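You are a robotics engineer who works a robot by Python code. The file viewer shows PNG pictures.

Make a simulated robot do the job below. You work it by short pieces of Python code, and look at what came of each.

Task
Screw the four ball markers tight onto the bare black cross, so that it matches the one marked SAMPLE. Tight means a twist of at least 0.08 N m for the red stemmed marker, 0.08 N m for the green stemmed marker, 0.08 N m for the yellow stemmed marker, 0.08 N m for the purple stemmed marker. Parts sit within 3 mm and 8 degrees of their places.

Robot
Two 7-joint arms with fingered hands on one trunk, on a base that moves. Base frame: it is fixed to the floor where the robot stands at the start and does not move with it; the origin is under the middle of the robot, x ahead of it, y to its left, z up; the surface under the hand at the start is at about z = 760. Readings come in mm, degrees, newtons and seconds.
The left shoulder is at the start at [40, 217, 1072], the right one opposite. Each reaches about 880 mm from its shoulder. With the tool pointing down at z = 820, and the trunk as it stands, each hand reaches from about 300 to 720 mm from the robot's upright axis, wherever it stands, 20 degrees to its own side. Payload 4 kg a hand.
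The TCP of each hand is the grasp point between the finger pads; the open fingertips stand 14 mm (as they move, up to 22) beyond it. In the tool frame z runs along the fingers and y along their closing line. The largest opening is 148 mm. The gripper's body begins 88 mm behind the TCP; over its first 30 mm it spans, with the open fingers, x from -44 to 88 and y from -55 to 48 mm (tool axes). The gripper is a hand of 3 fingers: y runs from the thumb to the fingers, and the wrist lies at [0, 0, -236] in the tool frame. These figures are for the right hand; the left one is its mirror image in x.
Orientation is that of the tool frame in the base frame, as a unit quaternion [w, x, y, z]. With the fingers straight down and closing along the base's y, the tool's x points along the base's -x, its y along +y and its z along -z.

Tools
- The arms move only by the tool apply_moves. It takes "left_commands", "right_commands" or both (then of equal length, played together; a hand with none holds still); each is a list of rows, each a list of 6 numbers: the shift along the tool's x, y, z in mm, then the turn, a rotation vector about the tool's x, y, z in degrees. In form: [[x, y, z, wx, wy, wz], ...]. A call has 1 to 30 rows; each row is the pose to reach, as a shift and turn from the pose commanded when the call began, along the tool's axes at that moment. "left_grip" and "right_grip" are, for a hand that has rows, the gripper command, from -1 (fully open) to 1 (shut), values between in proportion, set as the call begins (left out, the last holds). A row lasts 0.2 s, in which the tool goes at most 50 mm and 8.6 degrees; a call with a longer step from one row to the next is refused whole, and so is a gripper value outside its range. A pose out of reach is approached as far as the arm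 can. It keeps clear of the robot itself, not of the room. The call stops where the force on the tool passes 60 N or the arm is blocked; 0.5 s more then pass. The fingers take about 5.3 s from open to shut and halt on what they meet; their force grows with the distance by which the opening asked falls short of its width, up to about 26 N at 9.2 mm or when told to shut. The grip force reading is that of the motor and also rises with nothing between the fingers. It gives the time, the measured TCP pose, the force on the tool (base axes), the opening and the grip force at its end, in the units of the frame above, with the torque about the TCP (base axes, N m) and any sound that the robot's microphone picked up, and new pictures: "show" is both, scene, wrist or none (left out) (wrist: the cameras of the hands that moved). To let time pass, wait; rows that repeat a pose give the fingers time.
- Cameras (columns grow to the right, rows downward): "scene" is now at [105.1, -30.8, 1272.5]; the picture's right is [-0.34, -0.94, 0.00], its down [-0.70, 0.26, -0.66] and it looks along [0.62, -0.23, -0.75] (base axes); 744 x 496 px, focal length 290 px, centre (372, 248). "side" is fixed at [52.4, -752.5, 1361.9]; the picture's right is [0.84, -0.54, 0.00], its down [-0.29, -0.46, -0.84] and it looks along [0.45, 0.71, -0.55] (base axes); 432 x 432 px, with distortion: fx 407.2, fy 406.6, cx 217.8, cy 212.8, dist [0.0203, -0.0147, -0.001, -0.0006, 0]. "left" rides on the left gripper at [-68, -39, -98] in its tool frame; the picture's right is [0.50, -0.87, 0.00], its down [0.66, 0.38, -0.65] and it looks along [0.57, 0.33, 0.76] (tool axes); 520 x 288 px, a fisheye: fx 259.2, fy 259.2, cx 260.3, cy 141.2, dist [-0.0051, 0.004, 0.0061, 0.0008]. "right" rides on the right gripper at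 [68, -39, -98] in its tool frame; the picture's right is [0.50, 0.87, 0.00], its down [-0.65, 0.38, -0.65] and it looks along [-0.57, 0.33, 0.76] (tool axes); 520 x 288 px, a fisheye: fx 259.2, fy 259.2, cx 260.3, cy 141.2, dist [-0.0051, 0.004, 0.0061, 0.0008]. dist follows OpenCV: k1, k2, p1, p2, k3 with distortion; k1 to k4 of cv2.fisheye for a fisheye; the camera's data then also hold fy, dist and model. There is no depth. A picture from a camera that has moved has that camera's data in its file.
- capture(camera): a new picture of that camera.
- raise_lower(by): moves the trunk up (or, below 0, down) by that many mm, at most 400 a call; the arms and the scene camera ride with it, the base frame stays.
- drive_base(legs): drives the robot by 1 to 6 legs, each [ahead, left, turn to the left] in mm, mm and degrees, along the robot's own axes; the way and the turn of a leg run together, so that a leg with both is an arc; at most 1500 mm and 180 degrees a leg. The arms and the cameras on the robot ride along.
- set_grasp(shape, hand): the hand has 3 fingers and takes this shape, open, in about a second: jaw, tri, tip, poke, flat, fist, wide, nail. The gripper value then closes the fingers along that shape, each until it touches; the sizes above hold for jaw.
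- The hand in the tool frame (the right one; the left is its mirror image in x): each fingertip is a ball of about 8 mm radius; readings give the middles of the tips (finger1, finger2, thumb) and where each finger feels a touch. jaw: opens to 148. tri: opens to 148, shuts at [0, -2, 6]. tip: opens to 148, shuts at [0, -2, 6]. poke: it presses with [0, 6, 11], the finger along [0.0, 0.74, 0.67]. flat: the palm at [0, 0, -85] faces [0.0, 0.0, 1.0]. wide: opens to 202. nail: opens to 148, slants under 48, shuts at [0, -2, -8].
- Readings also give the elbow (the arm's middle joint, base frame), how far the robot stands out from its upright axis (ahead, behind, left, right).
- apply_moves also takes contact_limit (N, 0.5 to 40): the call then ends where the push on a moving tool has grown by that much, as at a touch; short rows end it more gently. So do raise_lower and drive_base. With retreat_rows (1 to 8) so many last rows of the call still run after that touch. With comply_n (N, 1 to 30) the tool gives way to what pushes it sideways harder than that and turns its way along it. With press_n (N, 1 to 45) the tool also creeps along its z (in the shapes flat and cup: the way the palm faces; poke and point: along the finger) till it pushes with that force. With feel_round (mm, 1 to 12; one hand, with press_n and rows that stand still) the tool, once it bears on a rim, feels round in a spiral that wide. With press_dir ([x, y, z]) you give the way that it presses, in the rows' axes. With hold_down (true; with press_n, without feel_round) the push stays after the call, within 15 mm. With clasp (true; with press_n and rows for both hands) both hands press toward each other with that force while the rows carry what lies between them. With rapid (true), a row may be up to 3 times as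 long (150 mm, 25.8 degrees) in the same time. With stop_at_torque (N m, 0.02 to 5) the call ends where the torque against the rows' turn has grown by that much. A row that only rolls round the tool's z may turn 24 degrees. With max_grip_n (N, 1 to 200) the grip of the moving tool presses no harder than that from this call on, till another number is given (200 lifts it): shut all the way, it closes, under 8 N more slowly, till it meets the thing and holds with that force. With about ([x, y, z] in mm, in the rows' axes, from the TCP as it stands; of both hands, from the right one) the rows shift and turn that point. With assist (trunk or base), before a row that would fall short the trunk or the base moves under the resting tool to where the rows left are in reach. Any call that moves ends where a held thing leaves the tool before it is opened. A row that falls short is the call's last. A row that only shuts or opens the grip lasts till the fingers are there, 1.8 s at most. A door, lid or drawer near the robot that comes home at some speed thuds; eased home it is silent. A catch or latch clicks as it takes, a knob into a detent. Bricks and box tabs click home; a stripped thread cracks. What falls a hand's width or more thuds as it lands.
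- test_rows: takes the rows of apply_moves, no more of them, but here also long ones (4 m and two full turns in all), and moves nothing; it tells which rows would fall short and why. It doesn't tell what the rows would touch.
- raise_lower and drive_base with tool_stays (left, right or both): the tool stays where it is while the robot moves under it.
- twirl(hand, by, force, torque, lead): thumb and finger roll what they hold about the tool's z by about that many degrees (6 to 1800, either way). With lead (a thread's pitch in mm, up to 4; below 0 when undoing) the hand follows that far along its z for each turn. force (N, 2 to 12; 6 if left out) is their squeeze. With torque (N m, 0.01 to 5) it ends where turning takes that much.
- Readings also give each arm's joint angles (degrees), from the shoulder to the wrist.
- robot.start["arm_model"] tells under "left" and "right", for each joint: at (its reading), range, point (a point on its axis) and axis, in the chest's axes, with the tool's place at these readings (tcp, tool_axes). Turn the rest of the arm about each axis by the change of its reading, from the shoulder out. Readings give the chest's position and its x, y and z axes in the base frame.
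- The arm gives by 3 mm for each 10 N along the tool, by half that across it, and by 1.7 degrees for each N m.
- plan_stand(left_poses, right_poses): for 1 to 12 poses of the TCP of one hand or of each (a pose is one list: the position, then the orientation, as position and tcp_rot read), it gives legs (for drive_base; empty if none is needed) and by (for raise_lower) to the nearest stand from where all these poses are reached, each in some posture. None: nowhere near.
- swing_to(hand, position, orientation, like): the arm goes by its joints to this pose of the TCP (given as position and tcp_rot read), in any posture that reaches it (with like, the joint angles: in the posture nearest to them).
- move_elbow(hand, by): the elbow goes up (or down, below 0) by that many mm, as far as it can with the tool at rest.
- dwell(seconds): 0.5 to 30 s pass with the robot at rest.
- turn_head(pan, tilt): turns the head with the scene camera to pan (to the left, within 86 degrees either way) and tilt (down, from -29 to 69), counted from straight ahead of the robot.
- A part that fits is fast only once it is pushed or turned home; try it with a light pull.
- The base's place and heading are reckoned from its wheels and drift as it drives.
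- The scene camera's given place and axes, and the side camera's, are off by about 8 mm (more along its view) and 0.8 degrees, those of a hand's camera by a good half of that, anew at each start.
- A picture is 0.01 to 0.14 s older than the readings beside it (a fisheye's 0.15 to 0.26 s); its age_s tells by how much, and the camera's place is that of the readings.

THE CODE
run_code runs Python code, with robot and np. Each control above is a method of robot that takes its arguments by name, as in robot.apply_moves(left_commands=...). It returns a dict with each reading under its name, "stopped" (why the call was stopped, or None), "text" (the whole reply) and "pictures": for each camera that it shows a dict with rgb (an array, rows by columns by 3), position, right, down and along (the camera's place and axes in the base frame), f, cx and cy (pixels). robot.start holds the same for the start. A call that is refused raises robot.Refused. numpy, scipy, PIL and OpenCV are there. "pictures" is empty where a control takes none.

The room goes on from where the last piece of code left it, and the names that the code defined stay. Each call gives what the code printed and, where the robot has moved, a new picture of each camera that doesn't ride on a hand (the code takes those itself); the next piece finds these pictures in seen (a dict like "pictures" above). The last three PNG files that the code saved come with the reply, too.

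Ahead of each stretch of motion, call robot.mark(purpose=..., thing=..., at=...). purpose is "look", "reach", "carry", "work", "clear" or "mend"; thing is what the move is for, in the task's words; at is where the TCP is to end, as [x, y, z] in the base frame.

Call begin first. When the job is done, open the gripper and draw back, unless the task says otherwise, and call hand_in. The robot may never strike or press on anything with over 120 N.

Request:
begin()

```text
The code runs in /workdir/runs/start0.
time_s: 0.0
left_position: [448.1, 64.4, 1076.3]
left_tcp_rot: [-0.001, 0.0, 1.0, 0.0]
left_wrist_force: [0.1, 0.2, -0.1]
left_ft_torque: [-0.03, -0.01, -0.01]
left_finger_gap: 147.7
left_grip_force: 0.0
left_shape: jaw
left_fingertips: [[-71.4, 40.9, 6.1], [70.4, 41.0, 5.9], [-0.9, -81.6, 6.0]]
left_joint angles: [122.7, 20.7, -92.7, 91.8, -100.5, 120.8, -58.7]
left_elbow: [336.2, 316.3, 1261.3]
right_position: [368.5, -370.6, 1060.4]
right_tcp_rot: [-0.001, 0.0, 1.0, 0.001]
right_wrist_force: [-0.9, 0.9, 0.8]
right_ft_torque: [0.01, -0.02, 0.01]
right_finger_gap: 147.6
right_grip_force: 0.0
right_shape: jaw
right_fingertips: [[71.0, 40.8, 6.3], [-70.8, 40.2, 6.0], [0.3, -82.3, 5.7]]
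right_joint angles: [-6.2, 140.7, 9.0, 110.2, -67.5, 88.1, 84.4]
right_elbow: [98.1, -443.3, 1351.2]
trunk travel left (down, up): [-242.0, 264.0]
robot x, y, heading: [5.4, 2.1, 0.1]
stands out: [543.0, 276.0, 379.0, 523.0]
chest position: [5.3, -0.6, 1071.6]
chest axes: [[1.0, 0.0, -0.0037], [0.0, 1.0, 0.0011], [0.0037, -0.0011, 1.0]]
head pan, tilt: [-20.1, 48.2]
at 0 s; pictures: scene, side
```

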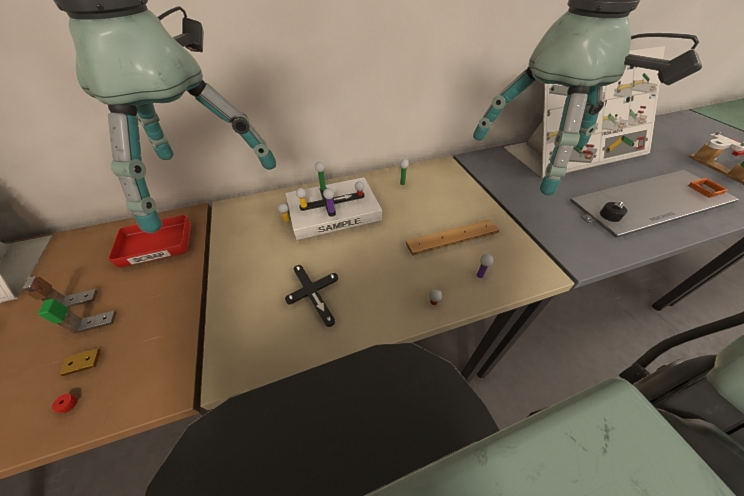

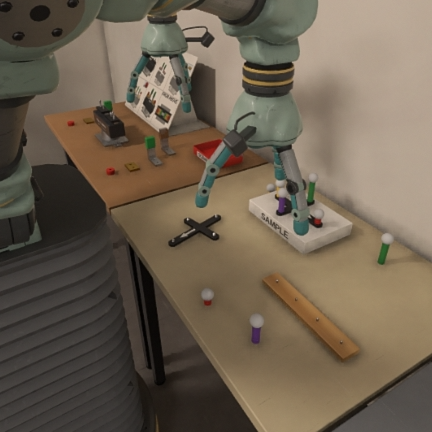

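```python
import numpy as np, cv2, json
from PIL import Image
s=robot.start
print(s.keys())
for k,v in s.items():
    if k not in('pictures','text'): print(k,v)
P={}
for c in ['scene','side','left','right']:
    r=robot.capture(camera=c)
    p=r['pictures'][c]; P[c]=p
    print(c,{k:v for k,v in p.items() if k!='rgb'})
def save(p,name,box=None,z=3):
    im=Image.fromarray(np.asarray(p['rgb'] if isinstance(p,dict) else p).astype(np.uint8))
    if box: im=im.crop(box)
    im=im.resize((int(im.width*z),int(im.height*z)),Image.BICUBIC); im.save(name)
save(P['scene'],'a.png',(250,140,530,350),5)
save(P['left'],'b.png',None,2.5)
save(P['right'],'c.png',None,2.5)
```

```text
dict_keys(['stopped', 'text', 'time_s', 'left_position', 'left_tcp_rot', 'left_wrist_force', 'left_ft_torque', 'left_finger_gap', 'left_grip_force', 'left_shape', 'left_fingertips', 'left_joint angles', 'left_elbow', 'right_position', 'right_tcp_rot', 'right_wrist_force', 'right_ft_torque', 'right_finger_gap', 'right_grip_force', 'right_shape', 'right_fingertips', 'right_joint angles', 'right_elbow', 'trunk travel left (down, up)', 'robot x, y, heading', 'stands out', 'chest position', 'chest axes', 'head pan, tilt', 'pictures', 'arm_model'])
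stopped None
time_s 0.0
left_position [448.1, 64.4, 1076.3]
left_tcp_rot [-0.001, 0.0, 1.0, 0.0]
left_wrist_force [0.1, 0.2, -0.1]
left_ft_torque [-0.03, -0.01, -0.01]
left_finger_gap 147.7
left_grip_force 0.0
left_shape jaw
left_fingertips [[-71.4, 40.9, 6.1], [70.4, 41.0, 5.9], [-0.9, -81.6, 6.0]]
left_joint angles [122.7, 20.7, -92.7, 91.8, -100.5, 120.8, -58.7]
left_elbow [336.2, 316.3, 1261.3]
right_position [368.5, -370.6, 1060.4]
right_tcp_rot [-0.001, 0.0, 1.0, 0.001]
right_wrist_force [-0.9, 0.9, 0.8]
right_ft_torque [0.01, -0.02, 0.01]
right_finger_gap 147.6
right_grip_force 0.0
right_shape jaw
right_fingertips [[71.0, 40.8, 6.3], [-70.8, 40.2, 6.0], [0.3, -82.3, 5.7]]
right_joint angles [-6.2, 140.7, 9.0, 110.2, -67.5, 88.1, 84.4]
right_elbow [98.1, -443.3, 1351.2]
trunk travel left (down, up) [-242.0, 264.0]
robot x, y, heading [5.4, 2.1, 0.1]
stands out [543.0, 276.0, 379.0, 523.0]
chest position [5.3, -0.6, 1071.6]
chest axes [[1.0, 0.0, -0.0037], [0.0, 1.0, 0.0011], [0.0037, -0.0011, 1.0]]
head pan, tilt [-20.1, 48.2]
arm_model {'left': {'at': [122.73, 20.66, -92.69, 91.84, -100.49, 120.79, -58.74], 'range': [[-66.0, 170.0], [-23.0, 147.0], [-147.0, 147.0], [2.0, 144.0], [-164.0, 164.0], [-164.0, 164.0], [-172.0, 172.0]], 'point': [[36.1, 147.6, 0.8], [36.1, 217.7, 0.7], [122.1, 256.4, 56.4], [332.6, 318.7, 191.0], [382.8, 244.4, 218.6], [438.6, 65.8, 244.4], [439.0, 65.7, 189.4]], 'axis': [[0.0, -1.0, 0.0011], [-0.5437, 0.0009, 0.8393], [-0.7853, -0.3533, -0.5084], [0.5292, 0.0429, -0.8474], [-0.2959, 0.9454, -0.1369], [0.4456, 0.7412, 0.502], [-0.0064, 0.0014, 1.0]], 'slides': [False, False, False, False, False, False, False], 'tcp': [440.1, 65.5, 8.8], 'tool_axes': [[-1.0, -0.0008, -0.0064], [-0.0008, 1.0, -0.0014], [0.0064, -0.0014, -1.0]]}, 'right': {'at':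 [-6.21, 140.66, 8.96, 110.16, -67.47, 88.05, 84.35], 'range': [[-66.0, 170.0], [-23.0, 147.0], [-147.0, 147.0], [2.0, 144.0], [-164.0, 164.0], [-164.0, 164.0], [-172.0, 172.0]], 'point': [[36.1, -145.2, 1.1], [36.1, -215.4, 1.2], [44.9, -284.8, 85.5], [95.4, -443.0, 282.2], [188.3, -430.2, 279.9], [359.1, -367.6, 228.8], [359.5, -367.6, 173.8]], 'axis': [[0.0, -1.0, 0.0011], [-0.9945, 0.0001, 0.1045], [0.0808, -0.6331, 0.7698], [-0.0895, 0.7646, 0.6382], [0.904, 0.3313, -0.2701], [0.0881, 0.8615, -0.5], [0.0062, -0.0004, -1.0]], 'slides': [False, False, False, False, False, False, False], 'tcp': [360.6, -367.7, -6.8], 'tool_axes': [[-1.0, -0.0002, -0.0062], [-0.0002, 1.0, -0.0004], [0.0062, -0.0004, -1.0]]}}
scene {'position': array([ 105.1,  -30.8, 1272.5]), 'right': array([-3.431e-01, -9.393e-01,  2.000e-04]), 'down': array([-0.7024,  0.2564, -0.664 ]), 'along': array([ 0.6236, -0.228 , -0.7478]), 'f': 290.2, 'cx': 372.0, 'cy': 248.0, 'age_s': 0.039}
side {'position': array([  52.4, -752.5, 1361.9]), 'right': array([ 0.8435, -0.5372,  0.    ]), 'down': array([-0.2937, -0.4612, -0.8372]), 'along': array([ 0.4497,  0.7062, -0.5468]), 'f': 407.2, 'cx': 217.8, 'cy': 212.8, 'fy': 406.6, 'dist': array([ 0.0203, -0.0147, -0.001 , -0.0006,  0.    ]), 'model': 'radial', 'age_s': 0.112}
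left {'position': array([ 517.3,   24.9, 1172.9]), 'right': array([-0.5006, -0.8657, -0.0023]), 'down': array([-0.6544,  0.3768,  0.6556]), 'along': array([-0.5666,  0.3297, -0.7551]), 'f': 259.2, 'cx': 260.3, 'cy': 141.2, 'fy': 259.2, 'dist': array([-0.0051,  0.004 ,  0.0061,  0.0008]), 'model': 'fisheye', 'age_s': 0.205}
right {'position': array([ 300.4, -410.4, 1157.7]), 'right': array([-0.5012,  0.8653,  0.0024]), 'down': array([0.6561, 0.3782, 0.6531]), 'along': array([ 0.5642,  0.3289, -0.7573]), 'f': 259.2, 'cx': 260.3, 'cy': 141.2, 'fy': 259.2, 'dist': array([-0.0051,  0.004 ,  0.0061,  0.0008]), 'model': 'fisheye', 'age_s': 0.228}
at 0 s; pictures: a.png, b.png, c.png
```

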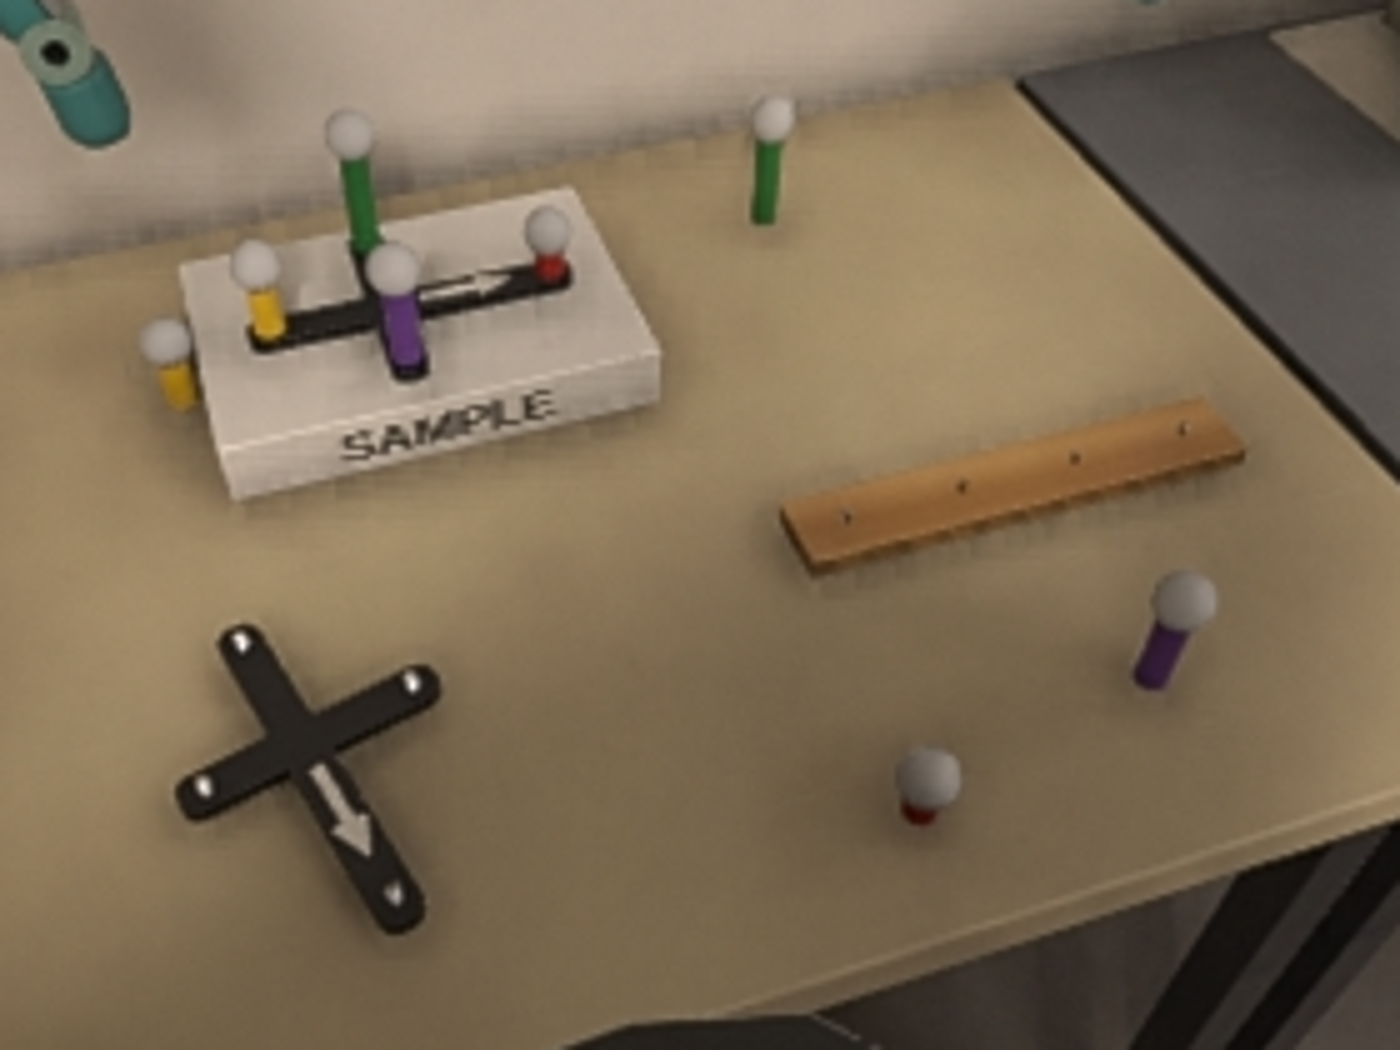

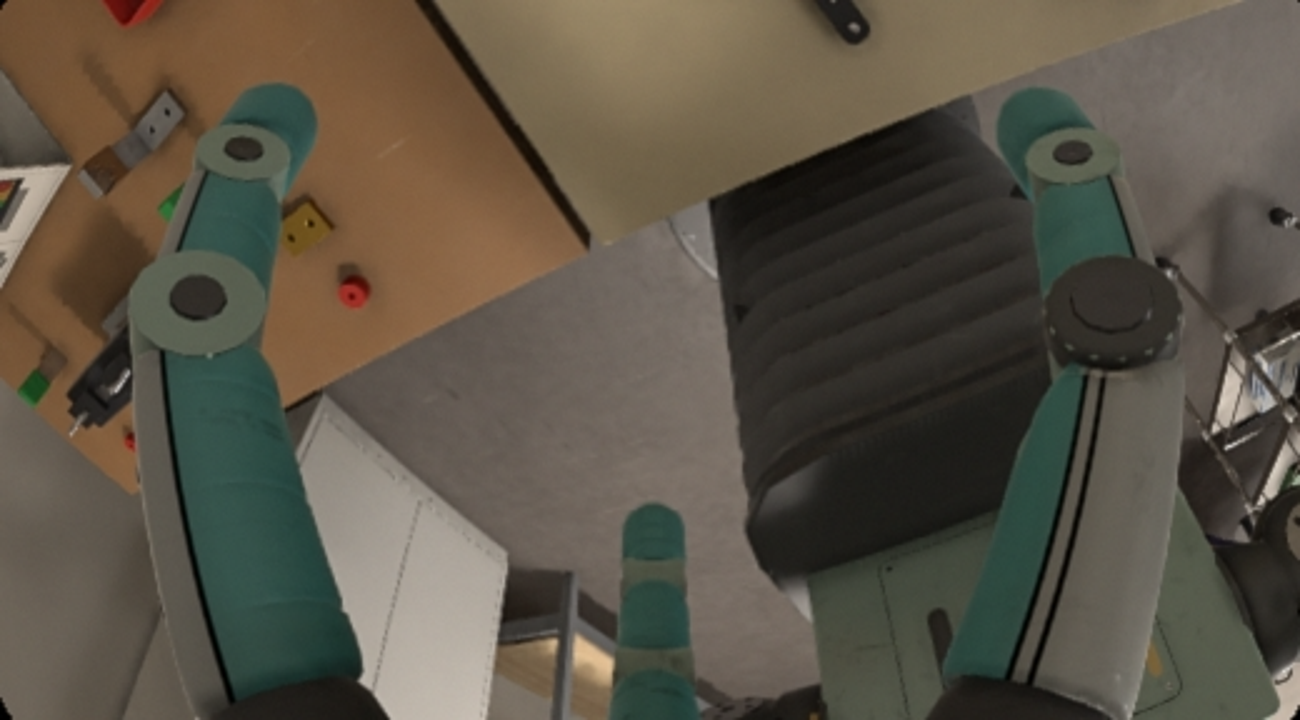

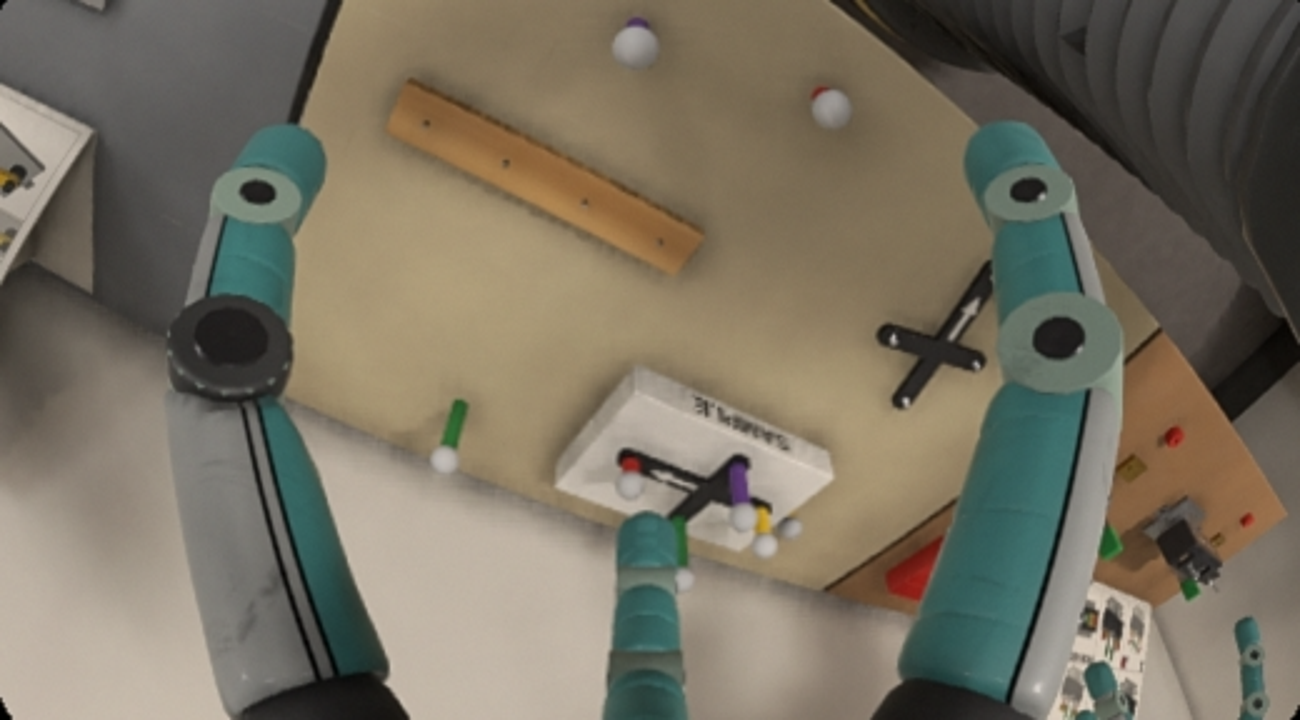

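```python
from PIL import ImageDraw
def grid(p,name,box,z=8,step=10,pts=None):
    im=Image.fromarray(np.asarray(p['rgb'] if isinstance(p,dict) else p).astype(np.uint8)).crop(box)
    im=im.resize((int(im.width*z),int(im.height*z)),Image.BICUBIC)
    d=ImageDraw.Draw(im)
    for x in range((box[0]//step+1)*step,box[2],step):
        X=(x-box[0]+.5)*z; d.line([(X,0),(X,8)],fill=(0,255,255)); d.text((X+2,8),str(x),fill=(0,255,255))
    for y in range((box[1]//step+1)*step,box[3],step):
        Y=(y-box[1]+.5)*z; d.line([(0,Y),(8,Y)],fill=(0,255,255)); d.text((10,Y-4),str(y),fill=(0,255,255))
    if pts is not None:
        for q in pts:
            X=(q[0]-box[0]+.5)*z;Y=(q[1]-box[1]+.5)*z
            d.line([(X-5,Y),(X+5,Y)],fill=(255,0,0));d.line([(X,Y-5),(X,Y+5)],fill=(255,0,0))
    im.save(name)
grid(P['side'],'a.png',(155,160,405,370),6)
grid(P['scene'],'b.png',(270,150,420,245),10)
grid(P['scene'],'c.png',(275,245,505,335),7)
```

```text
at 0 s; pictures: a.png, b.png, c.png
```

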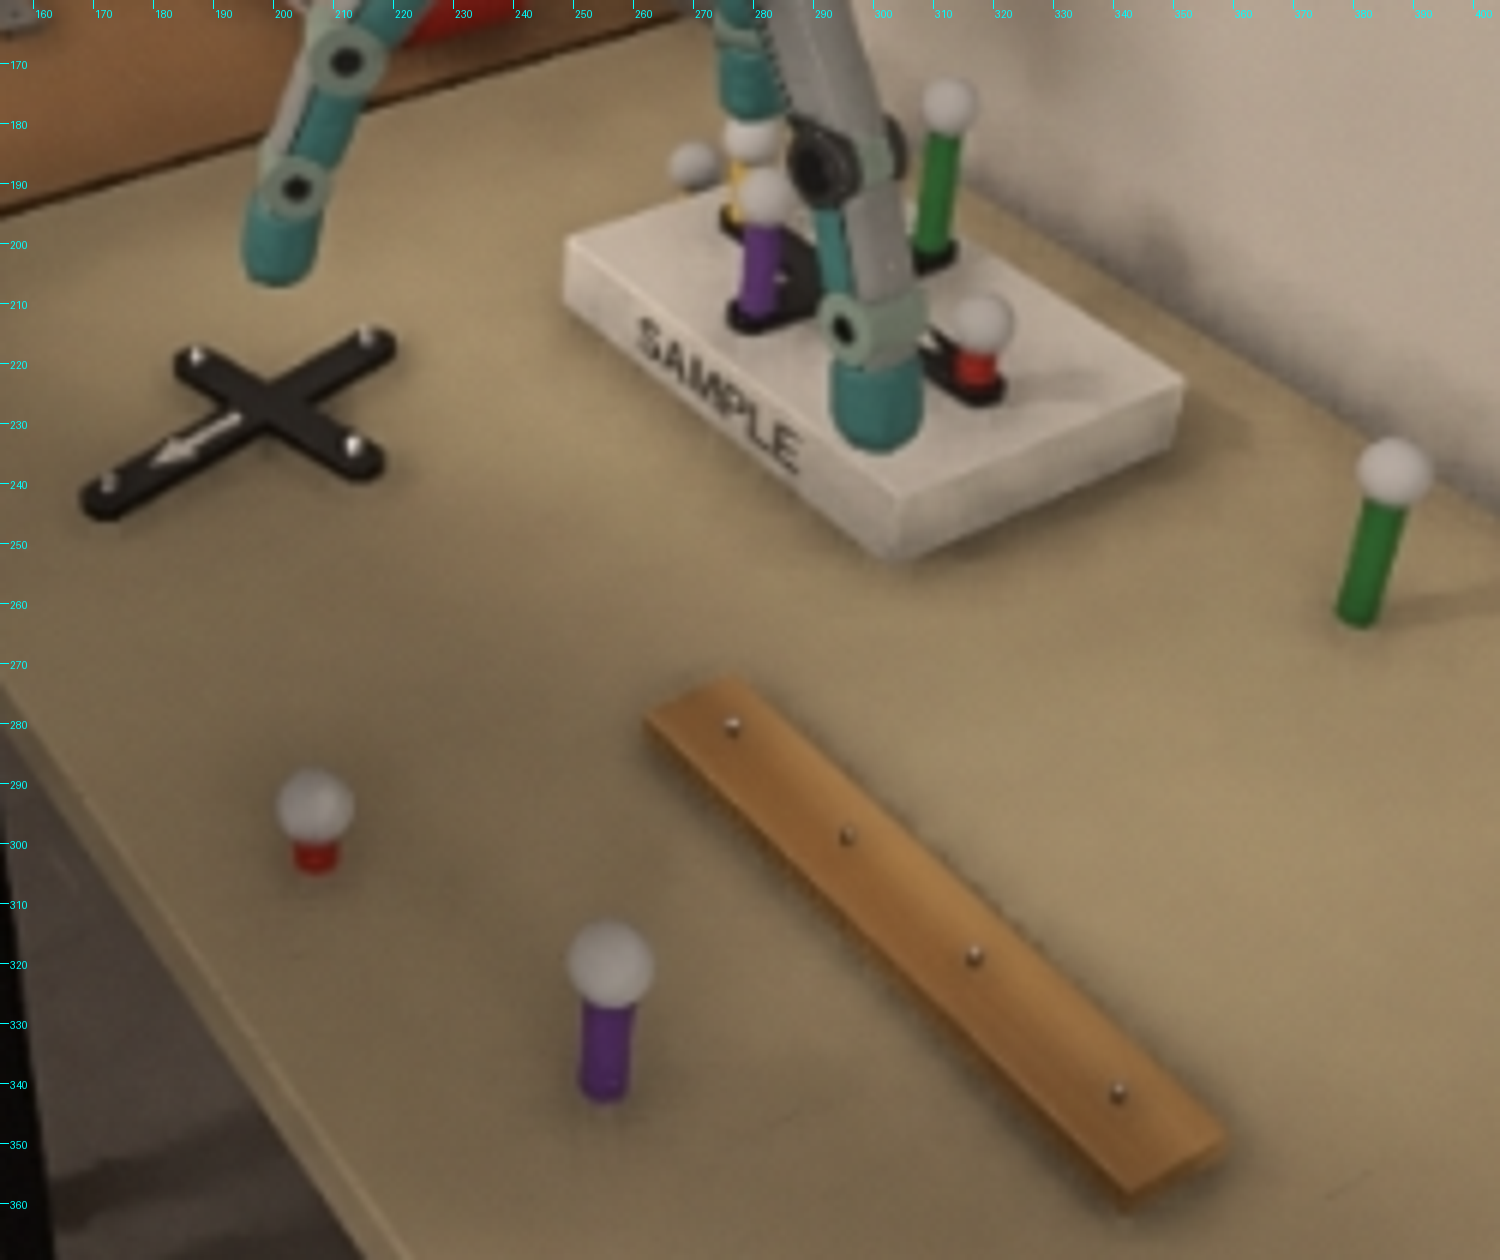

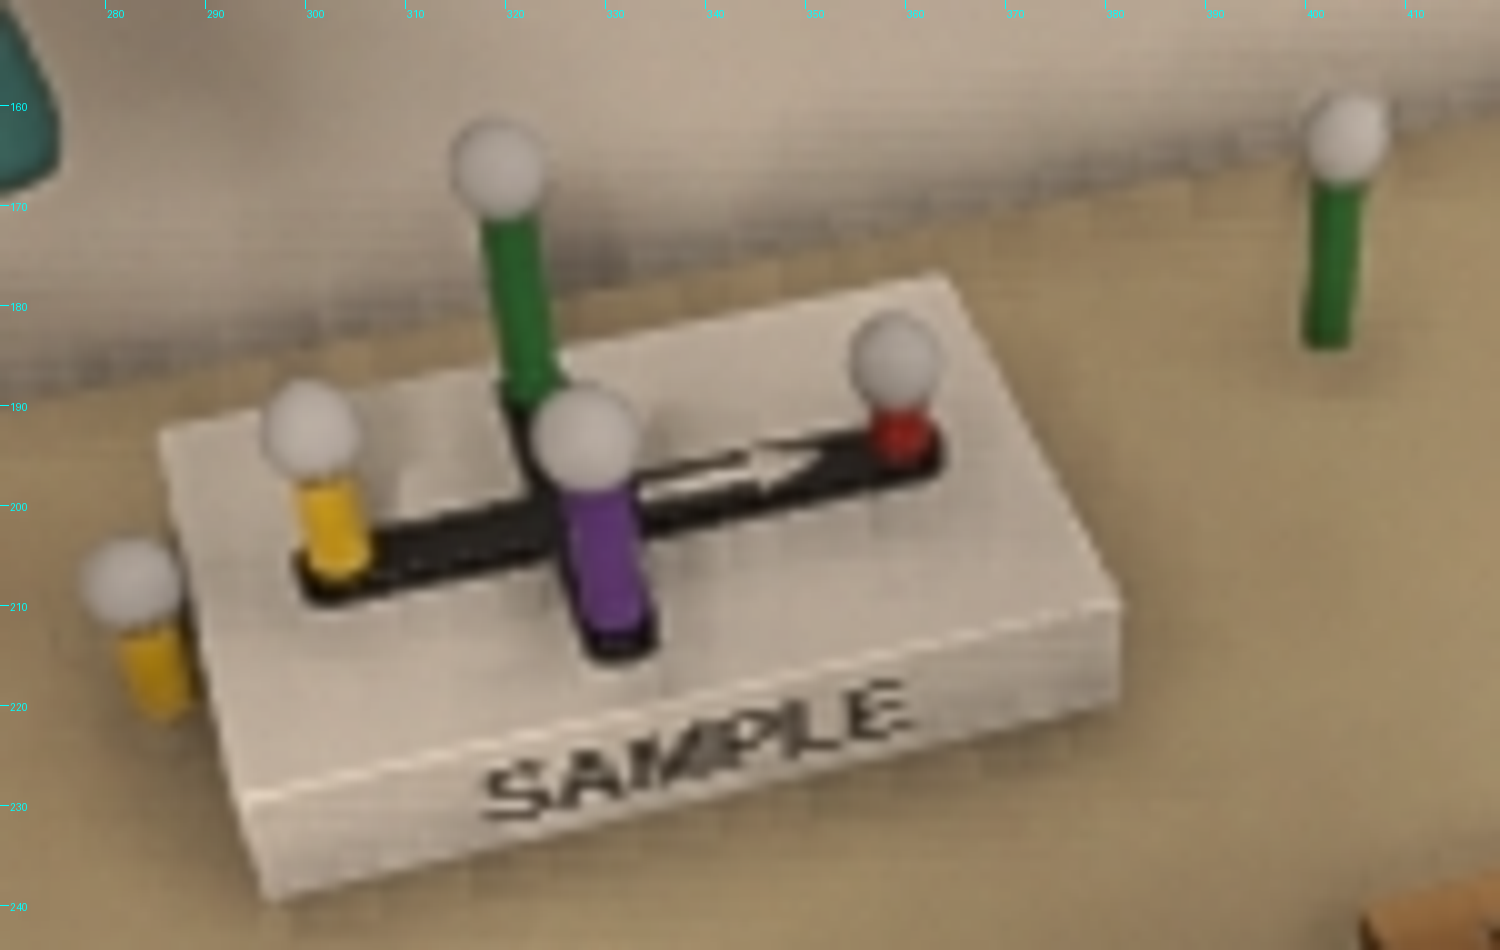

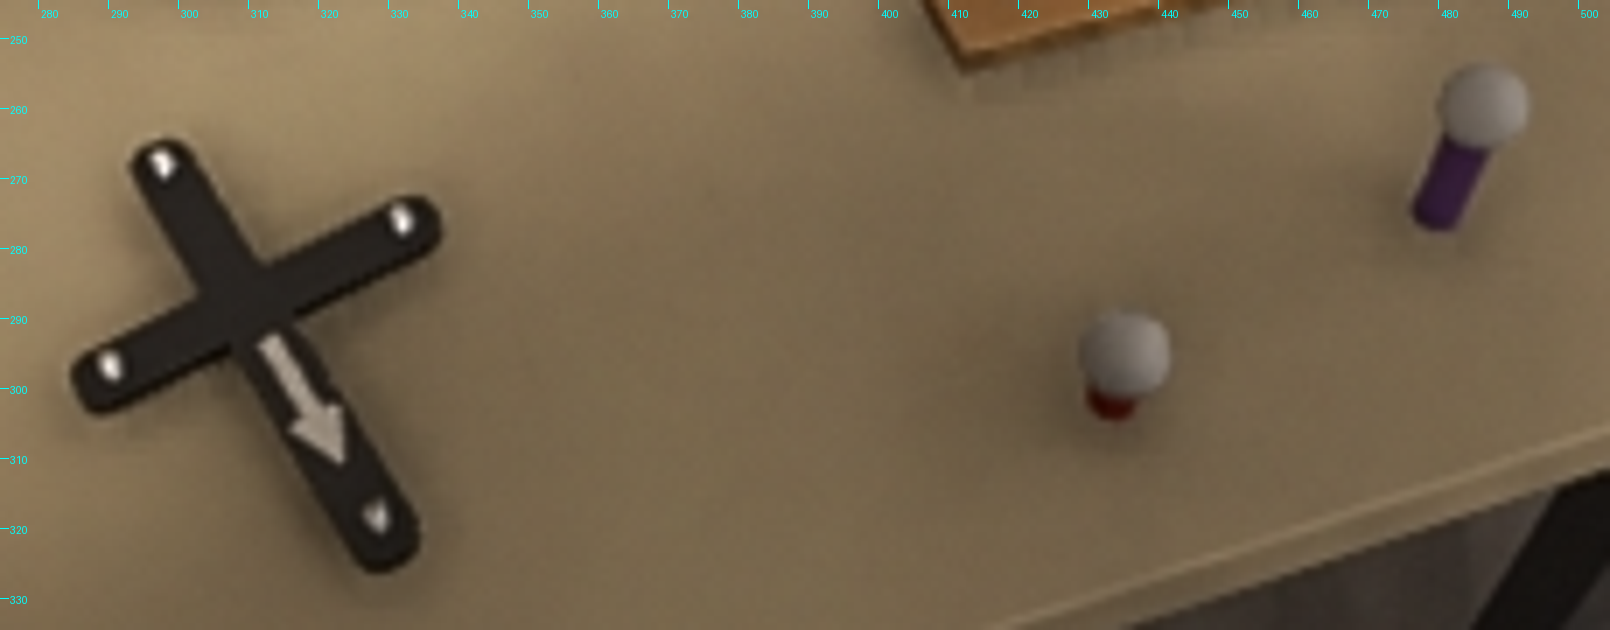

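```python
from scipy.spatial.transform import Rotation as Rot
def camR(p): return np.array([p['right'],p['down'],p['along']],float).T
def projc(p,Xc):
    Xc=np.atleast_2d(Xc); x=Xc[:,0]/Xc[:,2]; y=Xc[:,1]/Xc[:,2]
    m=p.get('model')
    if m=='fisheye':
        rr=np.hypot(Xc[:,0],Xc[:,1])+1e-12; th=np.arctan2(rr,Xc[:,2]); k=p['dist']
        td=th*(1+k[0]*th**2+k[1]*th**4+k[2]*th**6+k[3]*th**8)
        x=Xc[:,0]/rr*td; y=Xc[:,1]/rr*td
    elif m=='radial':
        k1,k2,p1,p2,k3=p['dist']; r2=x*x+y*y; g=1+k1*r2+k2*r2**2+k3*r2**3
        x,y=x*g+2*p1*x*y+p2*(r2+2*x*x), y*g+p1*(r2+2*y*y)+2*p2*x*y
    return np.c_[p['f']*x+p['cx'],p.get('fy',p['f'])*y+p['cy']]
def proj(p,X): return projc(p,(np.atleast_2d(X)-p['position'])@camR(p))
def rayc(p,uv):
    K=np.array([[p['f'],0,p['cx']],[0,p.get('fy',p['f']),p['cy']],[0,0,1]],float)
    a=np.array(uv,float).reshape(1,1,2); m=p.get('model')
    if m=='fisheye': q=cv2.fisheye.undistortPoints(a,K,np.array(p['dist'],float))
    elif m=='radial': q=cv2.undistortPoints(a,K,np.array(p['dist'],float))
    else: q=cv2.undistortPoints(a,K,None)
    d=np.r_[q.ravel(),1]; return d/np.linalg.norm(d)
def ray(p,uv): return camR(p)@rayc(p,uv)
def onz(p,uv,z):
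    d=ray(p,uv); return p['position']+d*(z-p['position'][2])/d[2]
def tri(obs):
    A=np.zeros((3,3));b=np.zeros(3)
    for p,uv in obs:
        d=ray(p,uv); M=np.eye(3)-np.outer(d,d); A+=M;b+=M@p['position']
    return np.linalg.solve(A,b)
np.set_printoptions(precision=2,suppress=True,linewidth=160)
def avg(c,n=6):
    ps=[robot.capture(camera=c)['pictures'][c] for i in range(n)]
    p=dict(ps[-1]); p['rgb']=np.mean([q['rgb'].astype(float) for q in ps],0); 
    return p
for c in P:
    q=avg(c); print(c,np.abs(q['rgb']-P[c]['rgb']).mean()); P[c]=q
P0=dict(P)
grid(P['right'],'a.png',(150,0,350,120),8)
grid(P['right'],'b.png',(160,140,345,245),8)
grid(P['right'],'c.png',(335,95,415,175),12)
```

```text
scene 0.6574736482059582
side 0.6583433356195701
left 6.676097682217473
right 16.223364791073127
at 0 s; pictures: a.png, b.png, c.png
```

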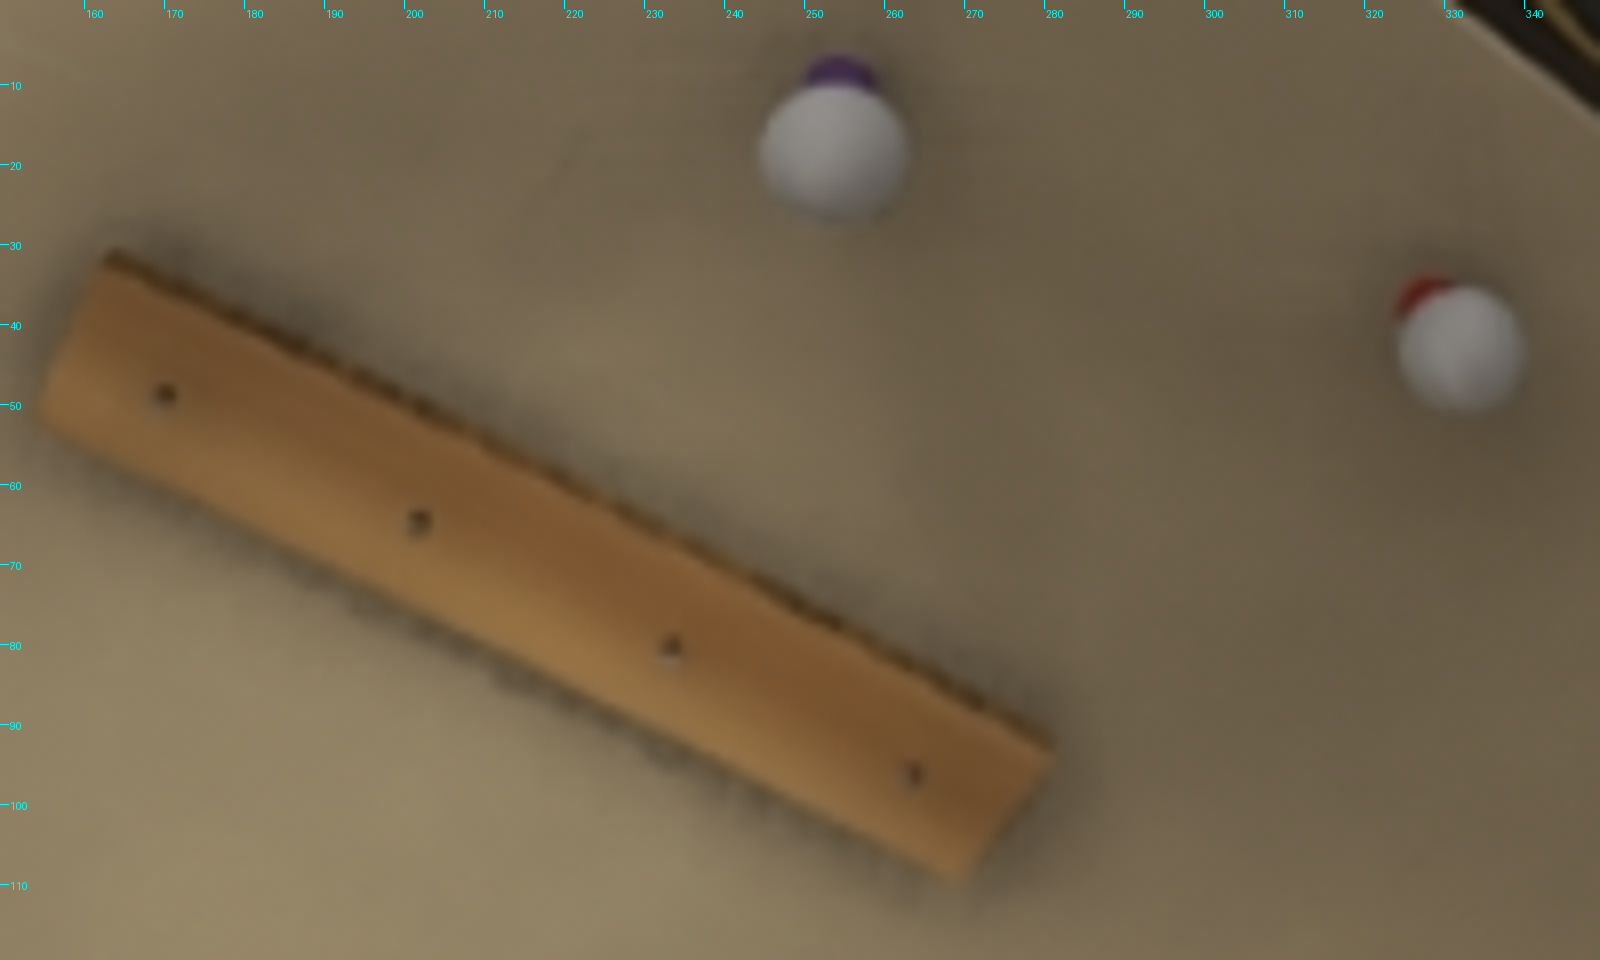

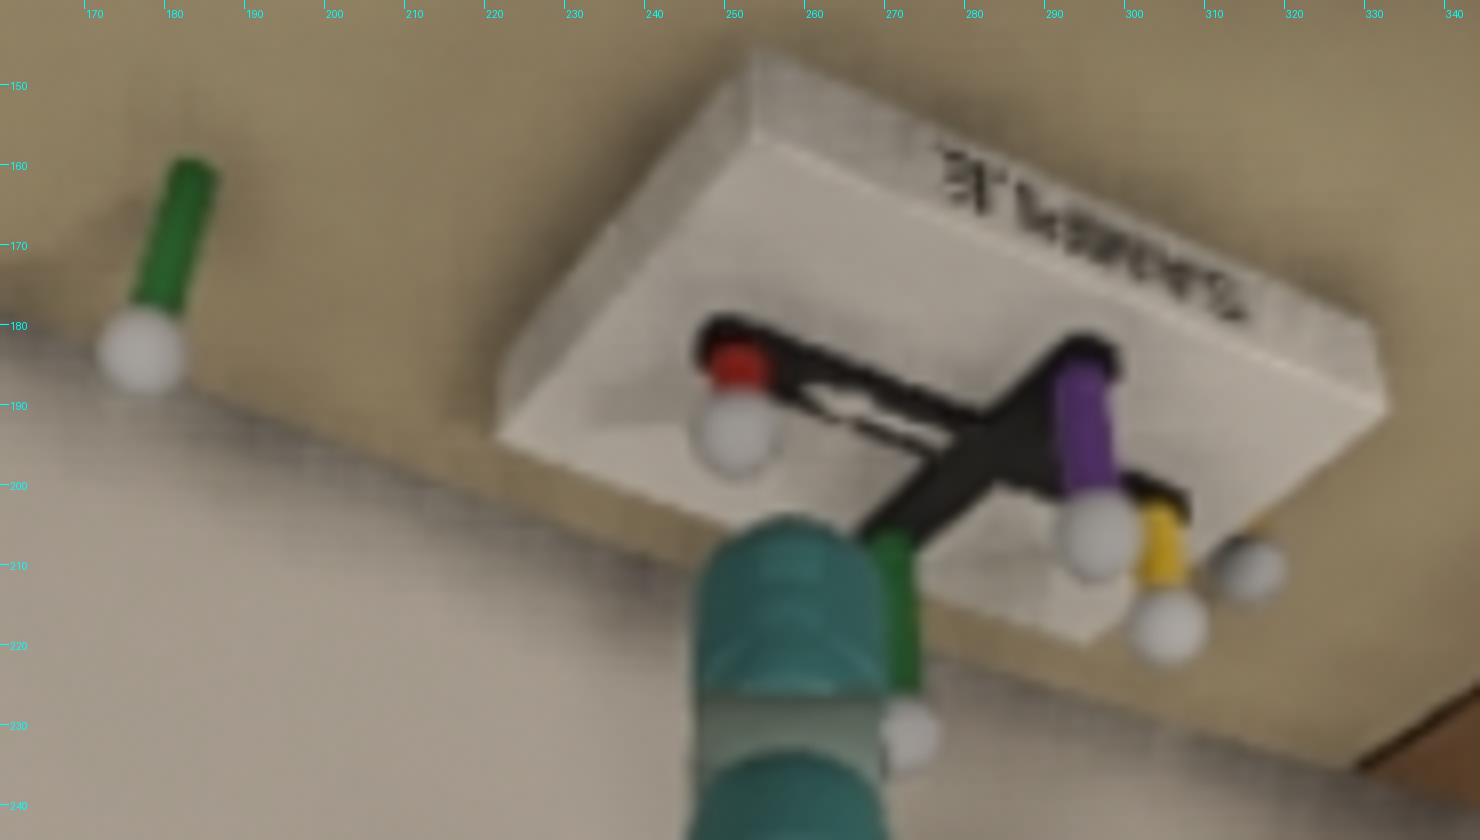

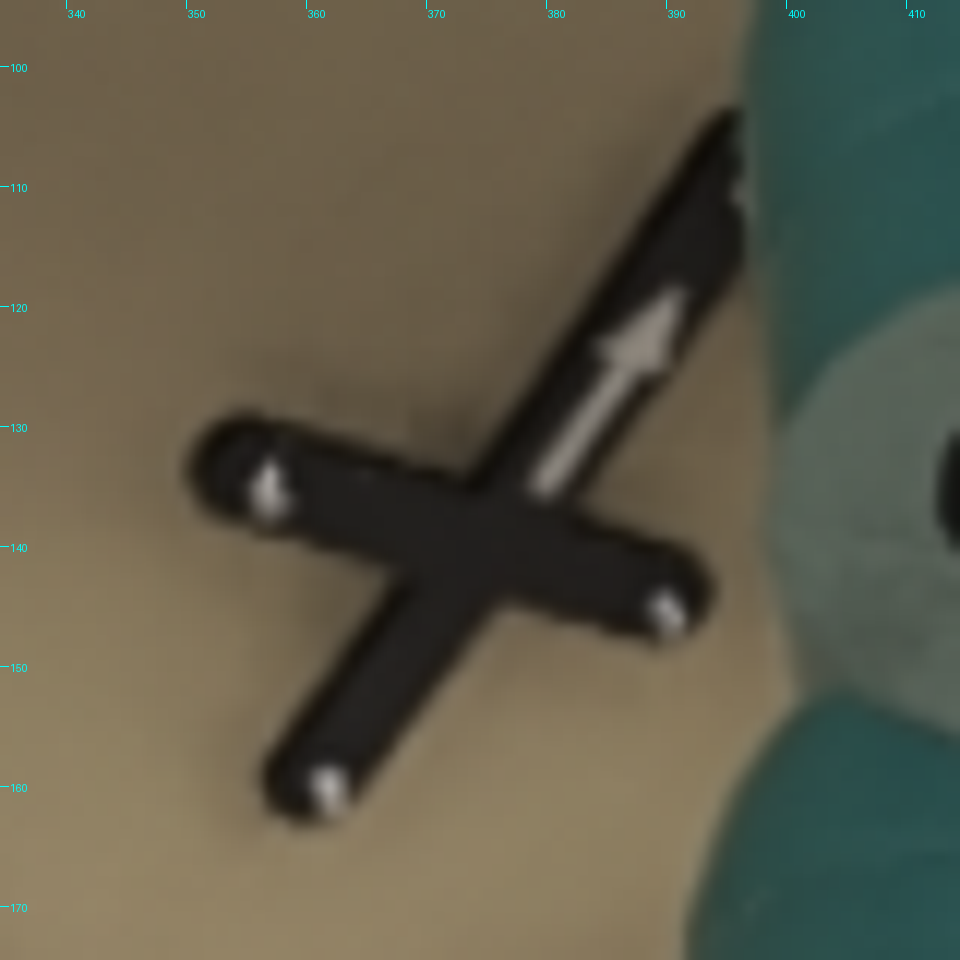

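```python
from scipy.optimize import least_squares
OBS=[] # (camname, picture, pointname, uv, sigma)
def add(cam,p,box,z,d,sig=0.4):
    for k,v in d.items(): OBS.append((cam,p,k,np.array([box[0]+v[0]/z,box[1]+v[1]/z]),sig))
add('scene',P0['scene'],(270,150),10,dict(Sg=(498,168),Sy=(310,430),Sp=(585,438),Sr=(896,358),y=(131,583),g=(1346,137),bBL=(160,432),bBR=(942,271),bFR=(1121,600),bFL=(245,802),bFRb=(1118,702),bFLb=(268,902)))
add('scene',P0['scene'],(275,245),7,dict(p=(1484,106),r=(1125,354),sy=(162,163),sg=(401,218),sp=(110,365),sr=(376,516),at=(343,464),ab=(267,338)))
add('scene',P0['scene'],(250,140),5,dict(k1=(846,516),k2=(962,485),k3=(1075,457),k4=(1183,428)))
add('side',P0['side'],(155,160),6,dict(r=(315,806),p=(610,963),g=(1394,471),y=(694,166),Sg=(949,105),Sr=(984,323),sr=(108,484),sp=(197,356),sy=(367,336),sg=(353,444),at=(148,464),ab=(239,417),k1=(732,727),k2=(847,836),k3=(974,957),k4=(1118,1094),bFL=(567,238),bFR=(899,497),bBR=(1186,380),bFRb=(895,566),bFLb=(565,302)))
add('right',P0['right'],(150,0),8,dict(p=(834,154),r=(1461,349),k4=(165,398),k3=(419,526),k2=(671,652),k1=(913,778)))
add('right',P0['right'],(160,140),8,dict(g=(142,351),Sr=(736,432),Sp=(1097,535),Sy=(1168,627),y=(1250,570),bFR=(757,137),bFL=(1390,410),bBR=(497,437),bBL=(1088,646),bFRb=(757,45),bFLb=(1370,322)))
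add('right',P0['right'],(335,95),12,dict(sg=(268,492),sp=(668,612),sy=(329,790),at=(683,287),ab=(541,492)))
CAMS=['scene','side','left','right']
CAL={c:np.zeros(6) for c in CAMS}
def corr(p,c,v=None):
    v=CAL[c] if v is None else v
    q=dict(p); R=camR(p); q['position']=p['position']+R@v[:3]; R2=R@Rot.from_rotvec(np.radians(v[3:])).as_matrix()
    q['right'],q['down'],q['along']=R2.T; return q
KNOWN={}
def BA(verbose=True):
    names=sorted({o[2] for o in OBS if o[2] not in KNOWN and sum(oo[2]==o[2] for oo in OBS)>1})
    X0=[tri([(o[1],o[3]) for o in OBS if o[2]==n]) for n in names]
    obs=[o for o in OBS if o[2] in names or o[2] in KNOWN]
    def f(x):
        r=[]
        for i,c in enumerate(CAMS):
            sg=np.array([5,5,8,.5,.5,.5])*(1 if i<2 else .55); r+=list(x[6*i:6*i+6]/sg)
        for c,p,n,uv,sig in obs:
            i=CAMS.index(c)
            X=KNOWN[n] if n in KNOWN else x[24+3*names.index(n):27+3*names.index(n)]
            r+=list((proj(corr(p,c,x[6*i:6*i+6]),X)[0]-uv)/sig)
        return np.array(r)
    sol=least_squares(f,np.r_[np.zeros(24),np.ravel(X0)],loss='soft_l1',f_scale=2)
    for i,c in enumerate(CAMS): CAL[c]=sol.x[6*i:6*i+6]
    X={n:sol.x[24+3*i:27+3*i] for i,n in enumerate(names)}
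    if verbose:
        sd=np.sqrt(np.diag(np.linalg.inv(sol.jac.T@sol.jac)))
        for i,c in enumerate(CAMS): print(c,CAL[c],sd[6*i:6*i+6])
        for i,n in enumerate(names): print(n,X[n],sd[24+3*i:27+3*i])
        res=f(sol.x)[24:].reshape(-1,2); print('rms',res.std())
        for o,r in zip(obs,res):
            if np.linalg.norm(r)>2.5: print('  big',o[0],o[2],r*o[4])
    return X
X=BA()
def Rq(q): return Rot.from_quat([q[1],q[2],q[3],q[0]]).as_matrix()
tips={h:np.array(s[h+'_position'])+np.array(s[h+'_fingertips'])@Rq(s[h+'_tcp_rot']).T for h in('left','right')}
allt=np.r_[tips['left'],tips['right']]
grid(P0['scene'],'a.png',(110,120,300,245),7,pts=proj(P0['scene'],allt)-.5)
grid(P0['scene'],'b.png',(460,90,620,210),7,pts=proj(P0['scene'],allt)-.5)
grid(P0['right'],'c.png',(60,20,460,260),4,pts=proj(P0['right'],allt)-.5,step=20)
```

```text
scene [-1.34  3.35 -0.86  0.03 -0.41  0.36] [4.32 3.69 4.88 0.3  0.33 0.24]
side [ 5.15  2.5   6.52 -0.32  0.01  0.56] [3.4  3.54 6.62 0.25 0.24 0.26]
left [ 0.  0. -0. -0.  0. -0.] [2.75 2.75 4.4  0.28 0.28 0.28]
right [ 0.28  0.56 -4.59  0.02 -0.15 -0.09] [2.45 2.4  4.01 0.23 0.23 0.22]
Sg [ 746.64 -120.14  863.19] [7.86 5.07 6.28]
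Sp [ 652.25 -116.6   847.97] [6.53 4.9  6.15]
Sr [ 690.76 -205.15  821.01] [7.09 4.3  6.56]
Sy [695.   -57.51 835.89] [7.23 5.63 6.47]
ab [454.88 -22.48 760.43] [4.68 5.68 6.98]
at [406.6  -33.45 761.37] [4.27 5.47 6.85]
bBL [775.71 -22.69 787.28] [8.67 6.38 7.43]
bBR [ 770.67 -244.1   785.79] [8.37 4.28 7.28]
bFL [625.59 -19.25 787.56] [6.5  6.02 7.  ]
bFLb [626.78 -17.82 751.95] [6.62 6.14 7.5 ]
bFR [ 619.12 -239.33  787.64] [6.22 3.97 6.79]
bFRb [ 620.72 -239.55  752.19] [6.35 4.06 7.29]
g [ 744.88 -356.07  820.38] [7.97 3.65 6.8 ]
k1 [ 500.03 -286.91  767.43] [4.87 3.54 6.75]
k2 [ 498.41 -347.75  767.41] [4.88 3.33 6.81]
k3 [ 496.42 -408.27  767.56] [4.91 3.28 6.9 ]
k4 [ 494.44 -469.01  767.26] [4.95 3.4  7.  ]
p [ 377.27 -375.32  807.13] [3.75 3.08 6.08]
r [ 353.19 -249.27  778.34] [3.67 3.54 6.26]
sg [481.22 -70.83 763.71] [4.83 5.19 6.88]
sp [460.31  22.49 762.89] [4.81 6.22 7.07]
sr [385.89 -38.23 763.46] [4.13 5.37 6.82]
sy [529.46  -5.42 762.7 ] [5.45 6.02 7.13]
y [708.84  -6.19 791.6 ] [7.64 6.38 7.19]
rms 0.310002624890745
at 0 s; pictures: a.png, b.png, c.png
```

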